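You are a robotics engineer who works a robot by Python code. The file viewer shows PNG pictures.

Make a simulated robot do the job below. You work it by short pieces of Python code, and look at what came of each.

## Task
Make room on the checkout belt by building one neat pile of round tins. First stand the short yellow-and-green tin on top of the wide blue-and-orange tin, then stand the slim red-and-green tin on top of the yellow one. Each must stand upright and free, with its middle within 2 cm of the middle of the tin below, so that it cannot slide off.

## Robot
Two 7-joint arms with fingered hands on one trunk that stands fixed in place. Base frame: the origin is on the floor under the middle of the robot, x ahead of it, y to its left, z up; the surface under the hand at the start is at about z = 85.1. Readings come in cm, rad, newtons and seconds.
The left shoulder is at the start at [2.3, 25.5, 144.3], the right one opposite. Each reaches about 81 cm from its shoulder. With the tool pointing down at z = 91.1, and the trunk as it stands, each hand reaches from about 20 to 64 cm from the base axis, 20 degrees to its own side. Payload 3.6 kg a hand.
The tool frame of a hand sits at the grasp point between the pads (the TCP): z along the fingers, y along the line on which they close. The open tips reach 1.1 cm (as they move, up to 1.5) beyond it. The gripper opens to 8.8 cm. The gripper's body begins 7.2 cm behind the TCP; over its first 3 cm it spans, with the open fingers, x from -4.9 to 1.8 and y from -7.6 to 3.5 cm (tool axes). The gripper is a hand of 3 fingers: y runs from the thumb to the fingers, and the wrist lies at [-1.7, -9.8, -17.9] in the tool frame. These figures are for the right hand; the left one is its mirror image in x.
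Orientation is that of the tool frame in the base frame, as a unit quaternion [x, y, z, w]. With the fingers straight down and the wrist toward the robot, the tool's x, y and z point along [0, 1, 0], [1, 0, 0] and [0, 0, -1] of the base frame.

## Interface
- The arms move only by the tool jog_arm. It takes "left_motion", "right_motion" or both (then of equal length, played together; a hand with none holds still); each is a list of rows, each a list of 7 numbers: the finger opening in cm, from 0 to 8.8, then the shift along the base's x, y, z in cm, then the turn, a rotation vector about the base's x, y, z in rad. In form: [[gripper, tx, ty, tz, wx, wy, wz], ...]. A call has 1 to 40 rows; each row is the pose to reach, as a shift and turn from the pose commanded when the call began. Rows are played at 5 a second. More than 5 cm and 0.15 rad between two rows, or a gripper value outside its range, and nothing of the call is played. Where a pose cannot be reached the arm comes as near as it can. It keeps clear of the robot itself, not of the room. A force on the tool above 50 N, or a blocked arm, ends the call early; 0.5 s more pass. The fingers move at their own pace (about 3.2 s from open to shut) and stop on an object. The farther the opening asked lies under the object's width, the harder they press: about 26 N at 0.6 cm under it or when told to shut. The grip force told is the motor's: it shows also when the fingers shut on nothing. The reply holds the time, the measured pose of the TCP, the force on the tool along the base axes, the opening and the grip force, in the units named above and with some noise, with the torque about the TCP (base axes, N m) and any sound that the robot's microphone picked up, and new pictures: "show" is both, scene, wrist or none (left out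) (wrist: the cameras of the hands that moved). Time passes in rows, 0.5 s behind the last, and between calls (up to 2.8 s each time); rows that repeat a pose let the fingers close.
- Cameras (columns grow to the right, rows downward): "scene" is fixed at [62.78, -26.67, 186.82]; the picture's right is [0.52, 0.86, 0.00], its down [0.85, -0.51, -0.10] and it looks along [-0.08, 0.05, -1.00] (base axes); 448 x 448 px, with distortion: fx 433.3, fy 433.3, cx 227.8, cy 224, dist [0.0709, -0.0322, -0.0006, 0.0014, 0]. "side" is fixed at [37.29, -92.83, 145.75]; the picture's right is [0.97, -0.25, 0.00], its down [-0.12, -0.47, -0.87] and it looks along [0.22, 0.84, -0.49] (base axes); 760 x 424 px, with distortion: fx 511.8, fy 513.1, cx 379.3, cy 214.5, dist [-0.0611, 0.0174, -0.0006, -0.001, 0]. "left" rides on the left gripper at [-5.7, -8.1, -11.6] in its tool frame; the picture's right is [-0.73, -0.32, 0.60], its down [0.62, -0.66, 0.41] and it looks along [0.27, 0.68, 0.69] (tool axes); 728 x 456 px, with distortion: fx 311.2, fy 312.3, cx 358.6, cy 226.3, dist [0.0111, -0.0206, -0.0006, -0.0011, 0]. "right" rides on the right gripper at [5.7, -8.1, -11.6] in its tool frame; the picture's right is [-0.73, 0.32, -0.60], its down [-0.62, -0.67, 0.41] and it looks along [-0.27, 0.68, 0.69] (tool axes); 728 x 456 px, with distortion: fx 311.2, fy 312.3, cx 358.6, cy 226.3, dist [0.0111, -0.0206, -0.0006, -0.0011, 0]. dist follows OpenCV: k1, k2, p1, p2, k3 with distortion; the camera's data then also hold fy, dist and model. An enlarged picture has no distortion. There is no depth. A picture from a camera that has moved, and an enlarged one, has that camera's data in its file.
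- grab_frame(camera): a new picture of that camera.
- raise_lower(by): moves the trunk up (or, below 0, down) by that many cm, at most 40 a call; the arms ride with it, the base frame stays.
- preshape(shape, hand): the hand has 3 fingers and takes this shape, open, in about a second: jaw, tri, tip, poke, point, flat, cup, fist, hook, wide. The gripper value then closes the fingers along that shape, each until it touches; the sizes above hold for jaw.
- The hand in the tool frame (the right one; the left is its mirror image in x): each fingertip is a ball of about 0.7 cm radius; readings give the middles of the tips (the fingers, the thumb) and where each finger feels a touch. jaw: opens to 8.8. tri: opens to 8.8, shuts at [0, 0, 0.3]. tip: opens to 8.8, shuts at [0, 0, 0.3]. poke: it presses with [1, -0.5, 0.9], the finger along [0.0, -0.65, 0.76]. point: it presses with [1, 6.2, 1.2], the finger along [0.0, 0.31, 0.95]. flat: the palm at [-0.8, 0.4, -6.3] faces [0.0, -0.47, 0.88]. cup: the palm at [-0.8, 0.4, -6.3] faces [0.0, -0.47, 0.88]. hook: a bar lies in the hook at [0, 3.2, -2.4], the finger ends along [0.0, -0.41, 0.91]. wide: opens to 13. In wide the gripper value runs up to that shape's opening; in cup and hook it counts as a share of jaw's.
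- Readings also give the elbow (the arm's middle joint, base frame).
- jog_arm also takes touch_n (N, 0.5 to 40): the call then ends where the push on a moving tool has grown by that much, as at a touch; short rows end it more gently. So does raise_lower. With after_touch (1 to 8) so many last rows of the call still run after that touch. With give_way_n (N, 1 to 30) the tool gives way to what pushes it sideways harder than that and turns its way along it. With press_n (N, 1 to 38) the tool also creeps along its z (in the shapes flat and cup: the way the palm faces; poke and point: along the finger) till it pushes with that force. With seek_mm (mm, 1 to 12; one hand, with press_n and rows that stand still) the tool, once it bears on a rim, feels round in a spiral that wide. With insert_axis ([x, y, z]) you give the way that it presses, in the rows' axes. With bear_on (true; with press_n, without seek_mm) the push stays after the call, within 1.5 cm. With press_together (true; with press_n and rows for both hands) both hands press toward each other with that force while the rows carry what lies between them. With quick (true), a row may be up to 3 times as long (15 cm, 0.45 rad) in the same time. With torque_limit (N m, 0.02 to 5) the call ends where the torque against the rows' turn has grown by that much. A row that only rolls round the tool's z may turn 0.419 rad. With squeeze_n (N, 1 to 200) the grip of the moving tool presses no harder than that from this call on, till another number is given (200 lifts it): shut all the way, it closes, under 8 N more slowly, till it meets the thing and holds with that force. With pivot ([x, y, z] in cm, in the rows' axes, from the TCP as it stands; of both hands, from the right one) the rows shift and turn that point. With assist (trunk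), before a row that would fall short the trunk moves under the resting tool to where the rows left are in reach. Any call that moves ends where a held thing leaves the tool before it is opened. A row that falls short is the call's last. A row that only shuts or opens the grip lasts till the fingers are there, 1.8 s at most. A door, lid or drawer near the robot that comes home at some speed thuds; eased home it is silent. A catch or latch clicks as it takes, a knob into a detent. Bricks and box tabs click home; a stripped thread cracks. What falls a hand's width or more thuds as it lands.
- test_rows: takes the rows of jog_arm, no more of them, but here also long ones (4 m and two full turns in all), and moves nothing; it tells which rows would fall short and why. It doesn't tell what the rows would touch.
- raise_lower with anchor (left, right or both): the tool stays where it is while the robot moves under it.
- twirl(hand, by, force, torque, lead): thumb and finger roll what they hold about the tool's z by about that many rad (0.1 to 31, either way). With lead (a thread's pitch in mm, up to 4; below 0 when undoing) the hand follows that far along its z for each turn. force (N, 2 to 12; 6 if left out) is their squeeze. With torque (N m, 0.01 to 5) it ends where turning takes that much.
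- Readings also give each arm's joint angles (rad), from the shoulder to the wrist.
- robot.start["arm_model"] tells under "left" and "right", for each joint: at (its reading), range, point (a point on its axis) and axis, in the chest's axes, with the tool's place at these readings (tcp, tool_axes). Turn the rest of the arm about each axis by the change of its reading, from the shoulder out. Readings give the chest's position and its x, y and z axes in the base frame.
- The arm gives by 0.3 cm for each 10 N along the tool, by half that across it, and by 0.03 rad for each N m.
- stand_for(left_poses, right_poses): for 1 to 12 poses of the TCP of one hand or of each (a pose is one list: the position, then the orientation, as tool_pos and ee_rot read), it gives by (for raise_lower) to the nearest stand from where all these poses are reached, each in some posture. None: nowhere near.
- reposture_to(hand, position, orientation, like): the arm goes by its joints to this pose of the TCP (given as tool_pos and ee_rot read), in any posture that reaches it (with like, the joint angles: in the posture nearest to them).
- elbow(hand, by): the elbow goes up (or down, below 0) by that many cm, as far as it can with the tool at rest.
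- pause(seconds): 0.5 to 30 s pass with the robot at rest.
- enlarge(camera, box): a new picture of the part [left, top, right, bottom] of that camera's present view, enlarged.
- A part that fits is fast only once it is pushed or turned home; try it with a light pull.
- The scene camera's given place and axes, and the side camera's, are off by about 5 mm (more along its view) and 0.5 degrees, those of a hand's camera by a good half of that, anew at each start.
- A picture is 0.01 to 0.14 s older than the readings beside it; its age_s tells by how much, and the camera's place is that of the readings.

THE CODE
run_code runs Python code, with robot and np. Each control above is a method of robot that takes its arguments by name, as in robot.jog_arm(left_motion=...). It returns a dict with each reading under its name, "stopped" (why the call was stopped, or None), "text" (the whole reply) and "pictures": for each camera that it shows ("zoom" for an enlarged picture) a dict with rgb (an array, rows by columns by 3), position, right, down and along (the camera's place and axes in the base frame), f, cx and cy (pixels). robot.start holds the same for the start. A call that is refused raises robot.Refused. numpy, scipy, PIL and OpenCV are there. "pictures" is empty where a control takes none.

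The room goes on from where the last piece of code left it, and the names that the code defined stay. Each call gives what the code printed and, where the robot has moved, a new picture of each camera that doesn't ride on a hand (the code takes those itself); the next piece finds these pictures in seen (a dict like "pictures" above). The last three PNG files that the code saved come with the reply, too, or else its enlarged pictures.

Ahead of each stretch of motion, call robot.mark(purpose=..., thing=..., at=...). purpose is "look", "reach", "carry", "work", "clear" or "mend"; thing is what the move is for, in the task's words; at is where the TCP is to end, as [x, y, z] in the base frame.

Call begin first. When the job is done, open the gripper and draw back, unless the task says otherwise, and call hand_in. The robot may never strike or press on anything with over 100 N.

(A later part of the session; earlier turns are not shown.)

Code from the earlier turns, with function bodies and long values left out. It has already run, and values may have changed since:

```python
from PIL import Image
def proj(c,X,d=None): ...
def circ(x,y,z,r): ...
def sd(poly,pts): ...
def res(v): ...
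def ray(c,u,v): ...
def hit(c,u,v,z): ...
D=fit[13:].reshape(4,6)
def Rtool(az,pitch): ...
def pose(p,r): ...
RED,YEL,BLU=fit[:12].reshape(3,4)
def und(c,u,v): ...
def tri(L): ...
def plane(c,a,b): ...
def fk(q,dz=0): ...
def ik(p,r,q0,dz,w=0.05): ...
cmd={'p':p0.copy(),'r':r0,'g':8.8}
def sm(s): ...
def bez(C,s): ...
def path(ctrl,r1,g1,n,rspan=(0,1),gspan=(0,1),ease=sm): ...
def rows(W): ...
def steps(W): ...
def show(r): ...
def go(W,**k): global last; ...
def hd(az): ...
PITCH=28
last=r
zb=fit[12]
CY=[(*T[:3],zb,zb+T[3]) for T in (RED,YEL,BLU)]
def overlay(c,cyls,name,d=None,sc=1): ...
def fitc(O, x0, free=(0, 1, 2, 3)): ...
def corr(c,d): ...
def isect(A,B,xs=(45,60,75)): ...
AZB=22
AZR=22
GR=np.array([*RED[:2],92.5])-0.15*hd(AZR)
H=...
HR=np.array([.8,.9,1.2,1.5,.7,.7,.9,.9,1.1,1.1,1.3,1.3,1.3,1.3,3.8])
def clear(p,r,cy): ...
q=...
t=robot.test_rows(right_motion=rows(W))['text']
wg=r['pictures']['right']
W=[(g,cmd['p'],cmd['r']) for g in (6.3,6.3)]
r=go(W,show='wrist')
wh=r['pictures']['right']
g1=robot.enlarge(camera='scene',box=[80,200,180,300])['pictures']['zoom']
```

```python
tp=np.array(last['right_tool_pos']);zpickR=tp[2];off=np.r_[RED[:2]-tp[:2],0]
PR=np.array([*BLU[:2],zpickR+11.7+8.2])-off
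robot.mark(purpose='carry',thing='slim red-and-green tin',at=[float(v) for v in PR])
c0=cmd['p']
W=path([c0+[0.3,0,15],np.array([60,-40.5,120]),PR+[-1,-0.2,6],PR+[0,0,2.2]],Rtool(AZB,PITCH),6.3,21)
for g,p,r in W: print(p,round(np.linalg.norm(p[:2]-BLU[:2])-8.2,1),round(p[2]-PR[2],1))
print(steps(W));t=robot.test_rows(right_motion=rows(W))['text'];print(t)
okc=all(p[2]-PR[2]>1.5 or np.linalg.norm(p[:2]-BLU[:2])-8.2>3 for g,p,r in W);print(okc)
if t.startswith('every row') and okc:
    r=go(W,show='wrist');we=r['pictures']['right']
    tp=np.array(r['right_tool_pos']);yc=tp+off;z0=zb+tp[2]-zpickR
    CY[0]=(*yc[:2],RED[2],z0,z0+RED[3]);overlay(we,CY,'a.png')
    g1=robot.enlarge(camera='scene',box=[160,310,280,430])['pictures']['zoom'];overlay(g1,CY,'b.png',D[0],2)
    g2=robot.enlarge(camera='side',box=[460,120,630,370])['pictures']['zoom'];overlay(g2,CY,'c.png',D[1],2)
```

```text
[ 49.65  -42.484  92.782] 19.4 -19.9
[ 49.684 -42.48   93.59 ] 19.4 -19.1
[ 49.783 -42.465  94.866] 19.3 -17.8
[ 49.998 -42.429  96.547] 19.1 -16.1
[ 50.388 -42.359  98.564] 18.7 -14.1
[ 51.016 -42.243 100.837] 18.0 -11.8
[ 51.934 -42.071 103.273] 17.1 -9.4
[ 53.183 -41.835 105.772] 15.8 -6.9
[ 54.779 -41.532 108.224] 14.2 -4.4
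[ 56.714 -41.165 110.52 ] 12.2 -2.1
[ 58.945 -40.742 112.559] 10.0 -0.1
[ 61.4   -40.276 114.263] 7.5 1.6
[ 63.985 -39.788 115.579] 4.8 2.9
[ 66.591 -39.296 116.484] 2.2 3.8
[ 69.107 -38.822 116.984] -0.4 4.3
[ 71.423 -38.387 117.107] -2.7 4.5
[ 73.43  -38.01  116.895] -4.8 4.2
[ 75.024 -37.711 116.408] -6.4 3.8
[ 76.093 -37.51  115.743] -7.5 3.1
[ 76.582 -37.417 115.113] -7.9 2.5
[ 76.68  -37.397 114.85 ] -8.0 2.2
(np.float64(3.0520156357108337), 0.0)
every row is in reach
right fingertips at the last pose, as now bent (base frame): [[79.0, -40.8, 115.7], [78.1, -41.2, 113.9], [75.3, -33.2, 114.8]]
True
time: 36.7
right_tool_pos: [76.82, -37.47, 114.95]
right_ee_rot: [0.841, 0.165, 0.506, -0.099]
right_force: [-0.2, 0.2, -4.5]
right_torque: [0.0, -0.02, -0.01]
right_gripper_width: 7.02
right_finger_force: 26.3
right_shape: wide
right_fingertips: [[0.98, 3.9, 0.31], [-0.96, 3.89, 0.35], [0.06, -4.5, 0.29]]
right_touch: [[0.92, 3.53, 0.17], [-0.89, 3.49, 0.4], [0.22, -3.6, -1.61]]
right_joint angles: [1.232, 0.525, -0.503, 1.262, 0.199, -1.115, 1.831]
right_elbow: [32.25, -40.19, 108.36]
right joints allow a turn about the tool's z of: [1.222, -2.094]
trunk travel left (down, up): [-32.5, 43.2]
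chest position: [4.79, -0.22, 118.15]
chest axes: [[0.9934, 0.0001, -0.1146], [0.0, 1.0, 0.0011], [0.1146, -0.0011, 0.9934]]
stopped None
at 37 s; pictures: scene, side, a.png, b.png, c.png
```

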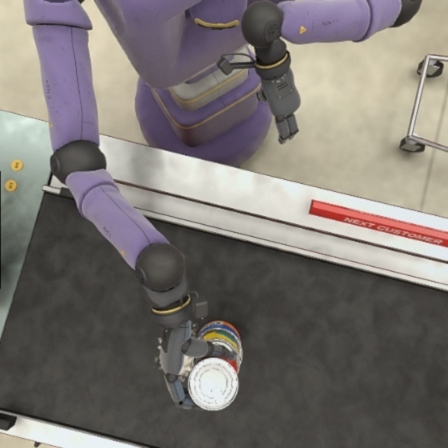

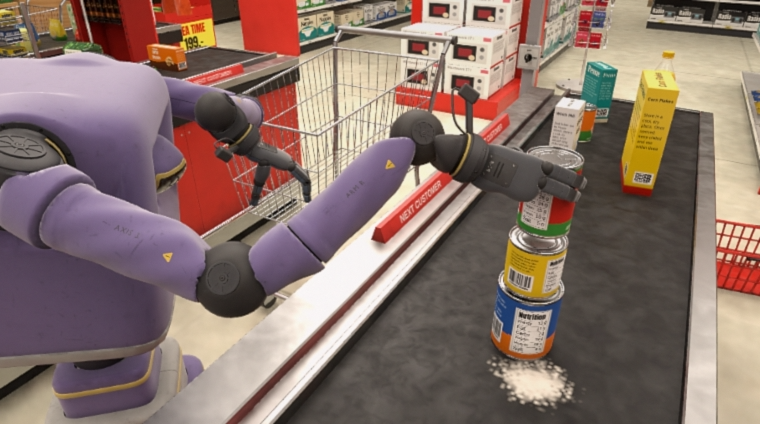

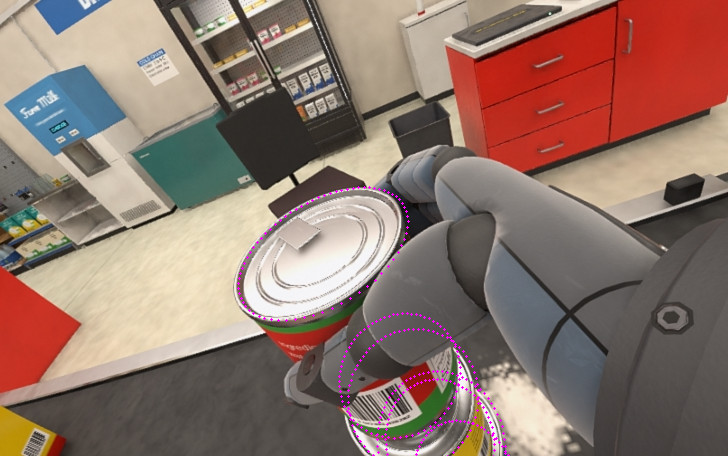

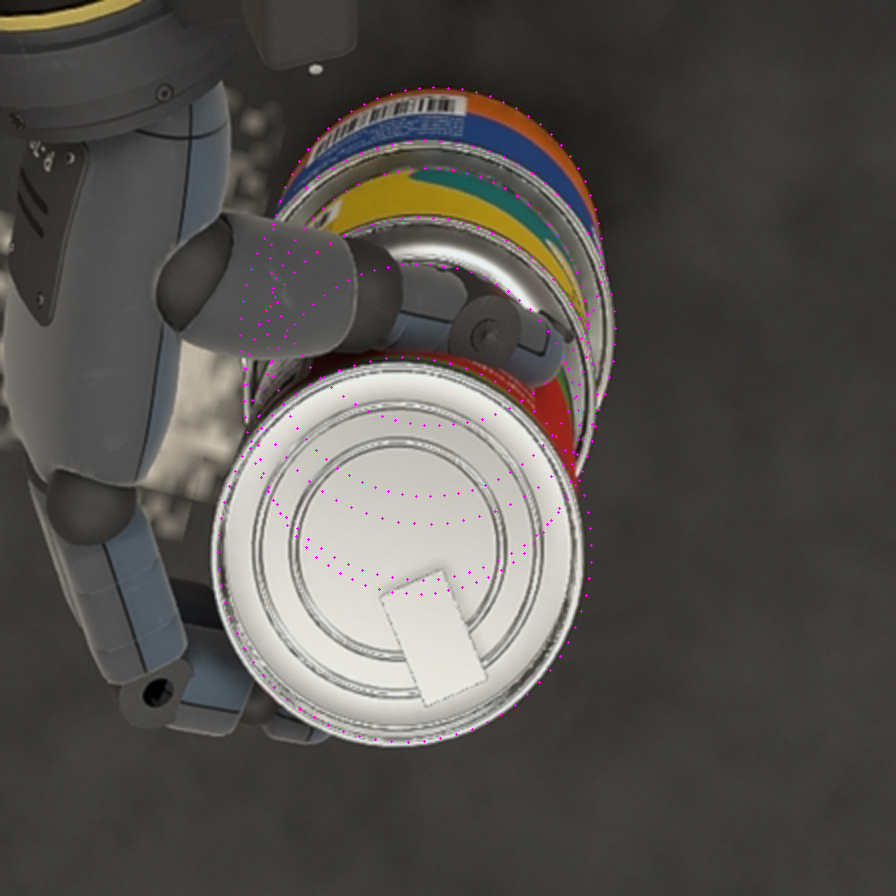

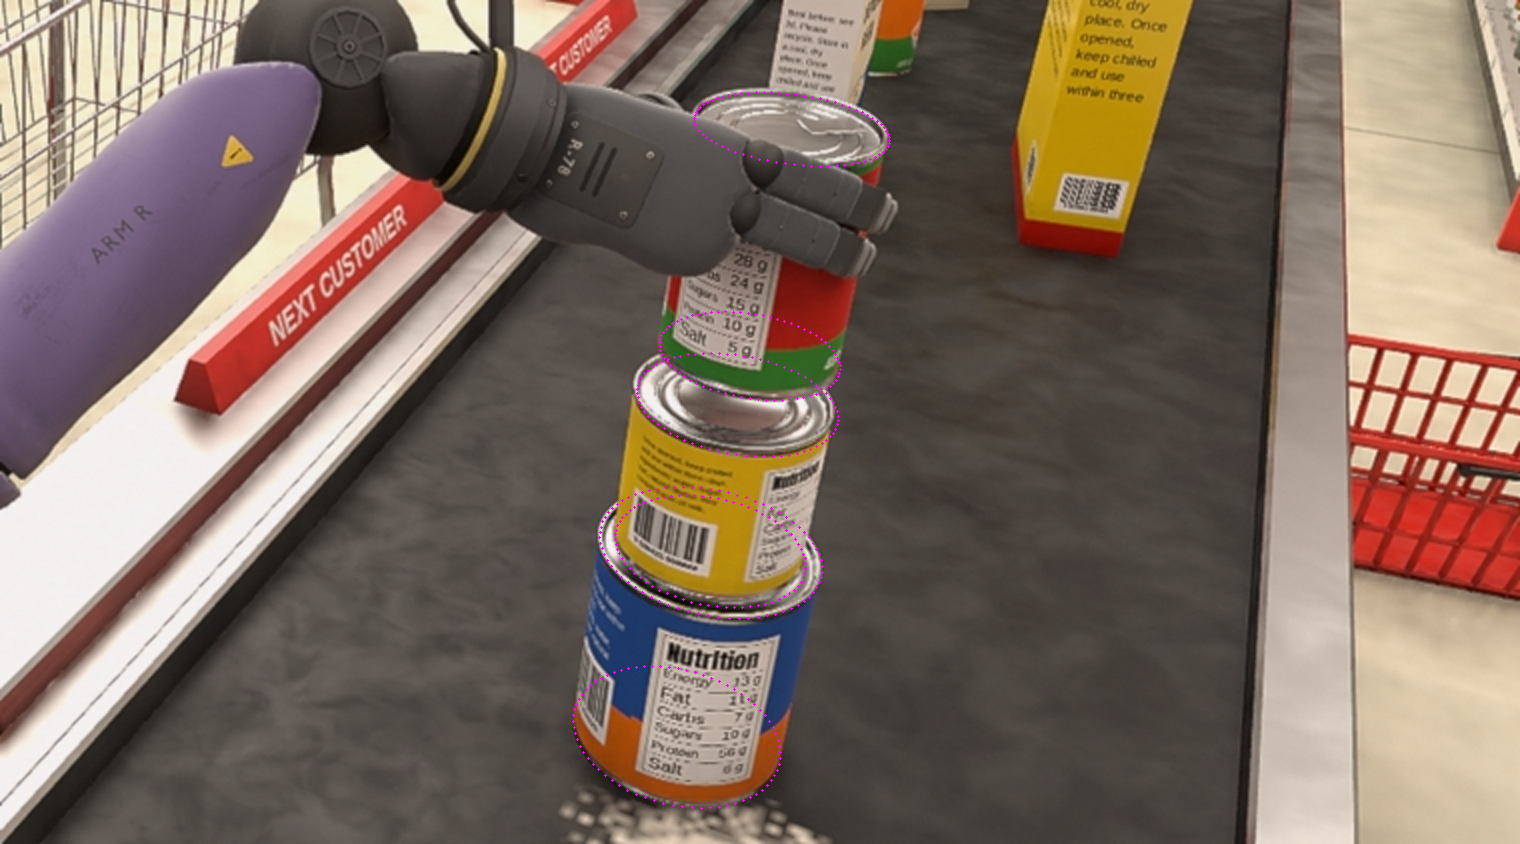

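```python
c0=cmd['p'].copy();dxy=np.array([-0.15,0.2,0])
W=[(6.3,c0+dxy*min(1,d/1.3)+[0,0,-d],cmd['r']) for d in (0.45,0.9,1.35,1.75,2.05,2.25,2.45,2.65,2.85,3.05)]
r=go(W,touch_n=3.8)
g2=robot.enlarge(camera='side',box=[480,140,610,310])['pictures']['zoom']
tp=np.array(r['right_tool_pos']);z0=zb+tp[2]-zpickR
CY[0]=(*BLU[:2],RED[2],z0,z0+RED[3]);overlay(g2,CY[:1],'c.png',D[1],2)
```

```text
time: 38.9
right_tool_pos: [76.7, -37.35, 112.93]
right_ee_rot: [0.841, 0.165, 0.506, -0.098]
right_force: [0.0, 0.5, -2.8]
right_torque: [-0.08, -0.05, -0.01]
right_gripper_width: 7.01
right_finger_force: 25.7
right_shape: wide
right_fingertips: [[0.98, 3.9, 0.31], [-0.96, 3.89, 0.35], [0.06, -4.5, 0.29]]
right_touch: [[0.98, 3.51, 0.21], [-0.92, 3.57, 0.35], [0.2, -3.54, -1.61]]
right_joint angles: [1.187, 0.534, -0.513, 1.281, 0.182, -1.087, 1.864]
right_elbow: [31.89, -39.91, 107.1]
right joints allow a turn about the tool's z of: [1.222, -2.094]
trunk travel left (down, up): [-32.5, 43.2]
chest position: [4.76, -0.22, 118.18]
chest axes: [[0.9935, 0.0001, -0.1142], [0.0, 1.0, 0.0011], [0.1142, -0.0011, 0.9935]]
stopped in row 8 (right hand): the force on the tool changed by as much as was asked; the commanded pose now lies on the row's line, as far along as the tool got
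stopped stopped in row 8 (right hand): the force on the tool changed by as much as was asked; the commanded pose now lies on the row's line, as far along as the tool got
at 39 s; pictures: scene, side, c.png
```

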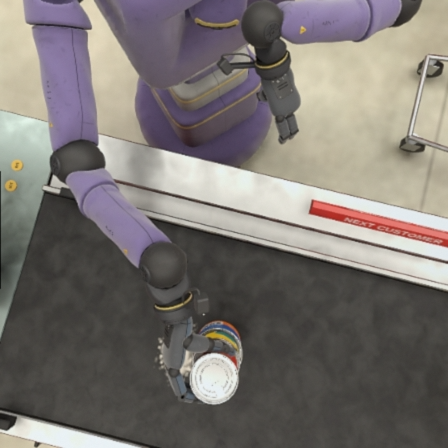

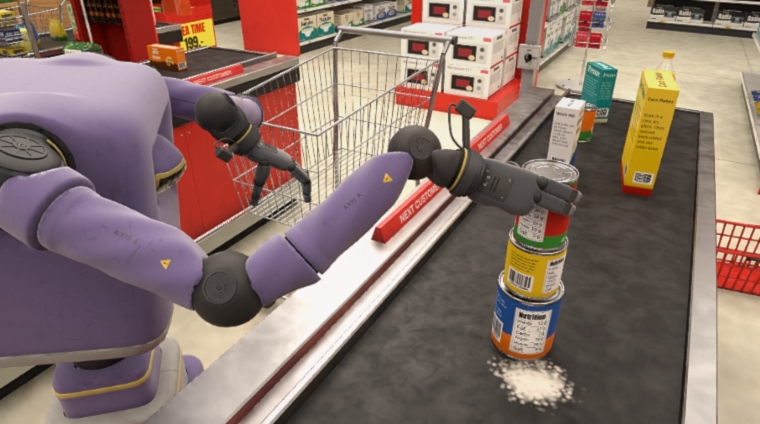

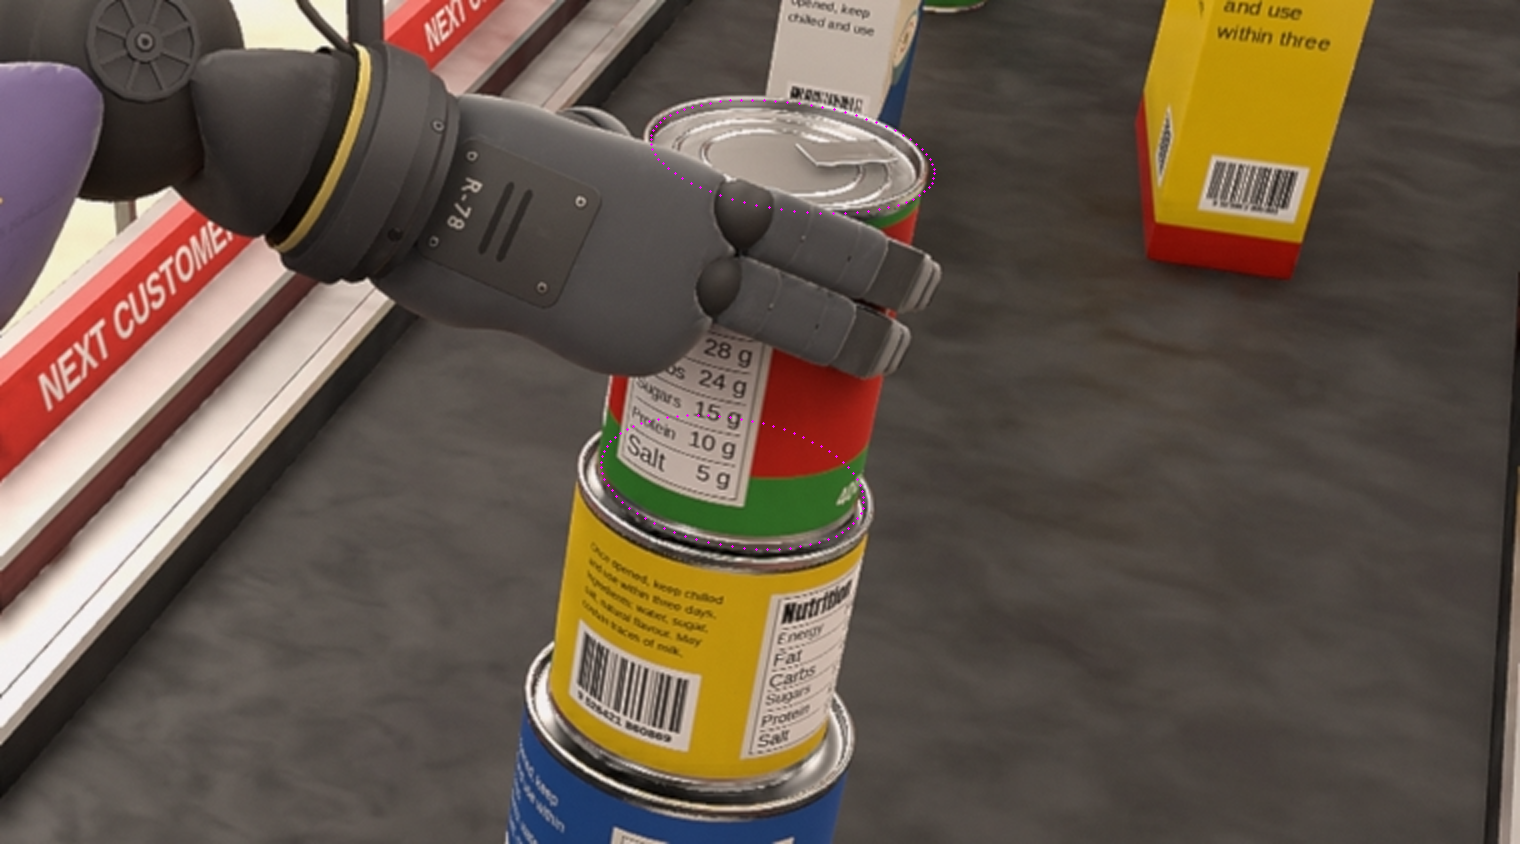

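```python
cmd.update(p=np.array(last['right_tool_pos']),r=Rtool(AZB,PITCH),g=11.5)
E=cmd['p']-17*hd(AZB)+[0,0,4.0]
robot.mark(purpose='clear',thing='slim red-and-green tin',at=[float(v) for v in E])
pl=cmd['p']+[0,0,-0.1]
W=[(6.3,pl,cmd['r']),(11.5,pl,cmd['r'])]+path([E],cmd['r'],11.5,10)
print(steps(W));t=robot.test_rows(right_motion=rows(W))['text'];print(t)
if t.startswith('every row'):
    r=go(W,show='wrist');wf=r['pictures']['right'];Image.fromarray(wf['rgb']).save('a.png')
    g1=robot.enlarge(camera='scene',box=[165,312,265,412])['pictures']['zoom'];overlay(g1,[],'b.png',D[0],2)
    g2=robot.enlarge(camera='side',box=[460,145,630,370])['pictures']['zoom'];overlay(g2,[],'c.png',D[1],2)
```

```text
(np.float64(2.584708881092812), 0.0)
every row is in reach
right fingertips at the last pose, as now bent (base frame): [[63.1, -47.0, 117.5], [62.2, -47.3, 115.8], [59.4, -39.4, 116.7]]
time: 42.4
right_tool_pos: [60.64, -43.55, 116.88]
right_ee_rot: [0.841, 0.165, 0.506, -0.1]
right_force: [0.4, 0.1, -0.7]
right_torque: [-0.02, 0.0, -0.03]
right_gripper_width: 11.55
right_finger_force: 0.2
right_shape: wide
right_fingertips: [[1.03, 6.53, -0.54], [-0.97, 6.48, -0.5], [0.02, -6.49, -0.73]]
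right_joint angles: [0.838, 0.958, -0.222, 1.946, 0.464, -1.354, 1.922]
right_elbow: [20.54, -50.43, 106.39]
right joints allow a turn about the tool's z of: [1.571, -6.283]
trunk travel left (down, up): [-32.5, 43.2]
chest position: [4.55, -0.14, 118.29]
chest axes: [[0.9936, 0.0002, -0.1132], [0.0, 1.0, 0.0012], [0.1132, -0.0012, 0.9936]]
stopped None
at 42 s; pictures: scene, side, a.png, b.png, c.png
```

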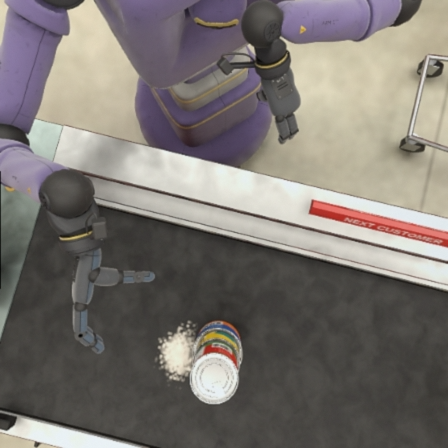

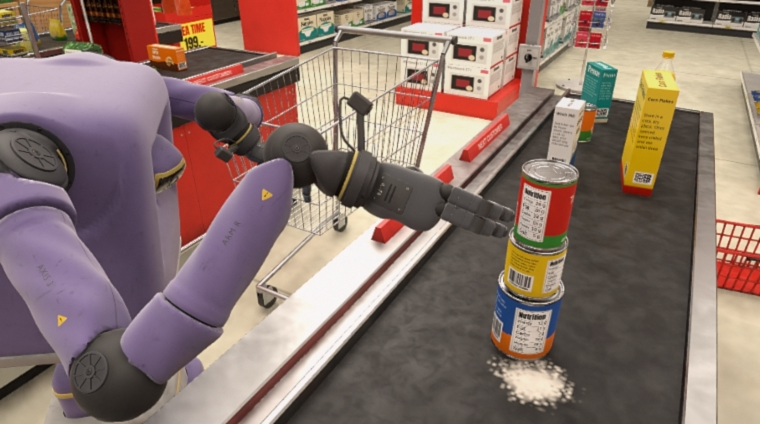

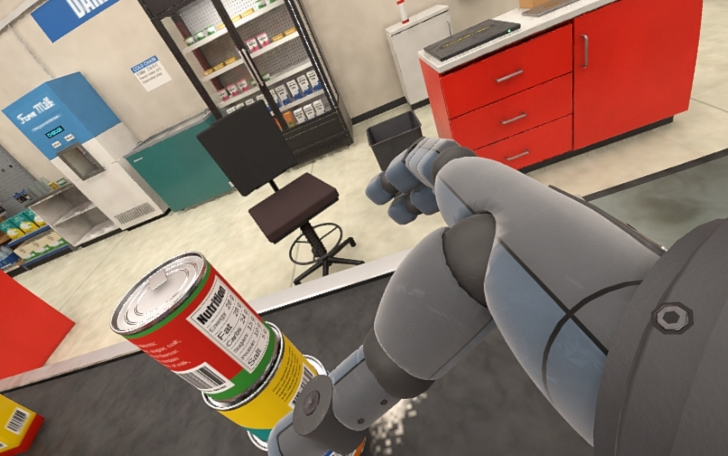

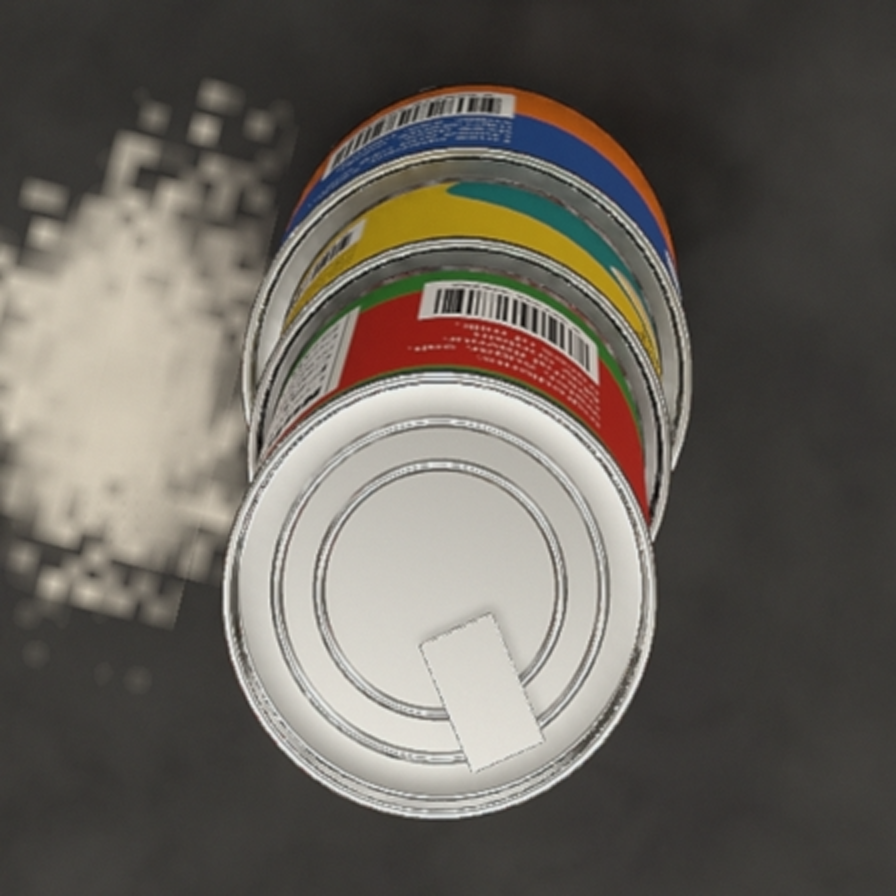

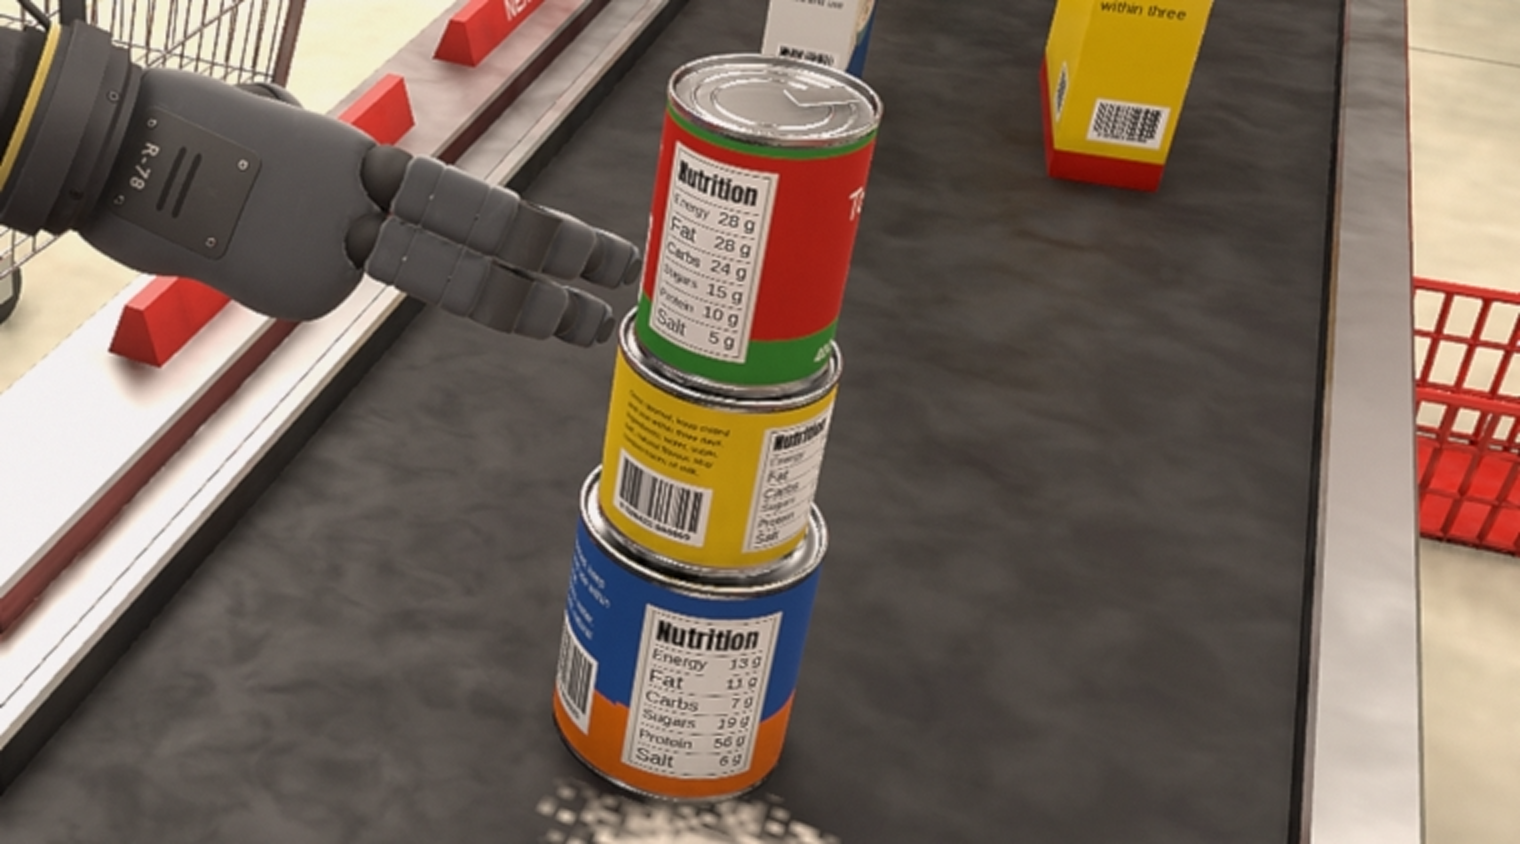

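```python
h=lambda L:[(u/2,v/2) for u,v in L]
B_,e1=fitc([(g1,D[0],h([(242,372),(467,147),(692,372),(308,213),(626,213)])),(g2,D[1],h([(580,503),(828,545),(725,591)]))],[76.8,-37.2,97,BLU[2]],(0,1,2))
Y_,e2=fitc([(g1,D[0],h([(247,450),(459,238),(671,452),(309,301),(609,301)])),(g2,D[1],h([(619,335),(843,368),(752,408)]))],[76.8,-37.2,105,YEL[2]],(0,1,2))
R_,e3=fitc([(g1,D[0],h([(223,596),(440,373),(657,596),(440,820)])),(g2,D[1],h([(668,88),(883,113),(760,54),(795,143)]))],[76.8,-37.2,116,RED[2]],(0,1,2))
print(B_,Y_,R_,e1,e2,e3);print('yellow-blue',np.linalg.norm(Y_[:2]-B_[:2]),'red-yellow',np.linalg.norm(R_[:2]-Y_[:2]))
```

```text
[ 76.739 -37.202  97.064   5.047] [ 76.674 -37.136 105.333   4.319] [ 76.632 -37.186 116.403   3.805] 0.037219762233517896 0.060640460451636985 0.12777481127795087
yellow-blue 0.0927843303777401 red-yellow 0.06535770113660085
at 42 s; pictures: none, as the robot has not moved
```

Request:
hand_in()

```text
Handed in.
```

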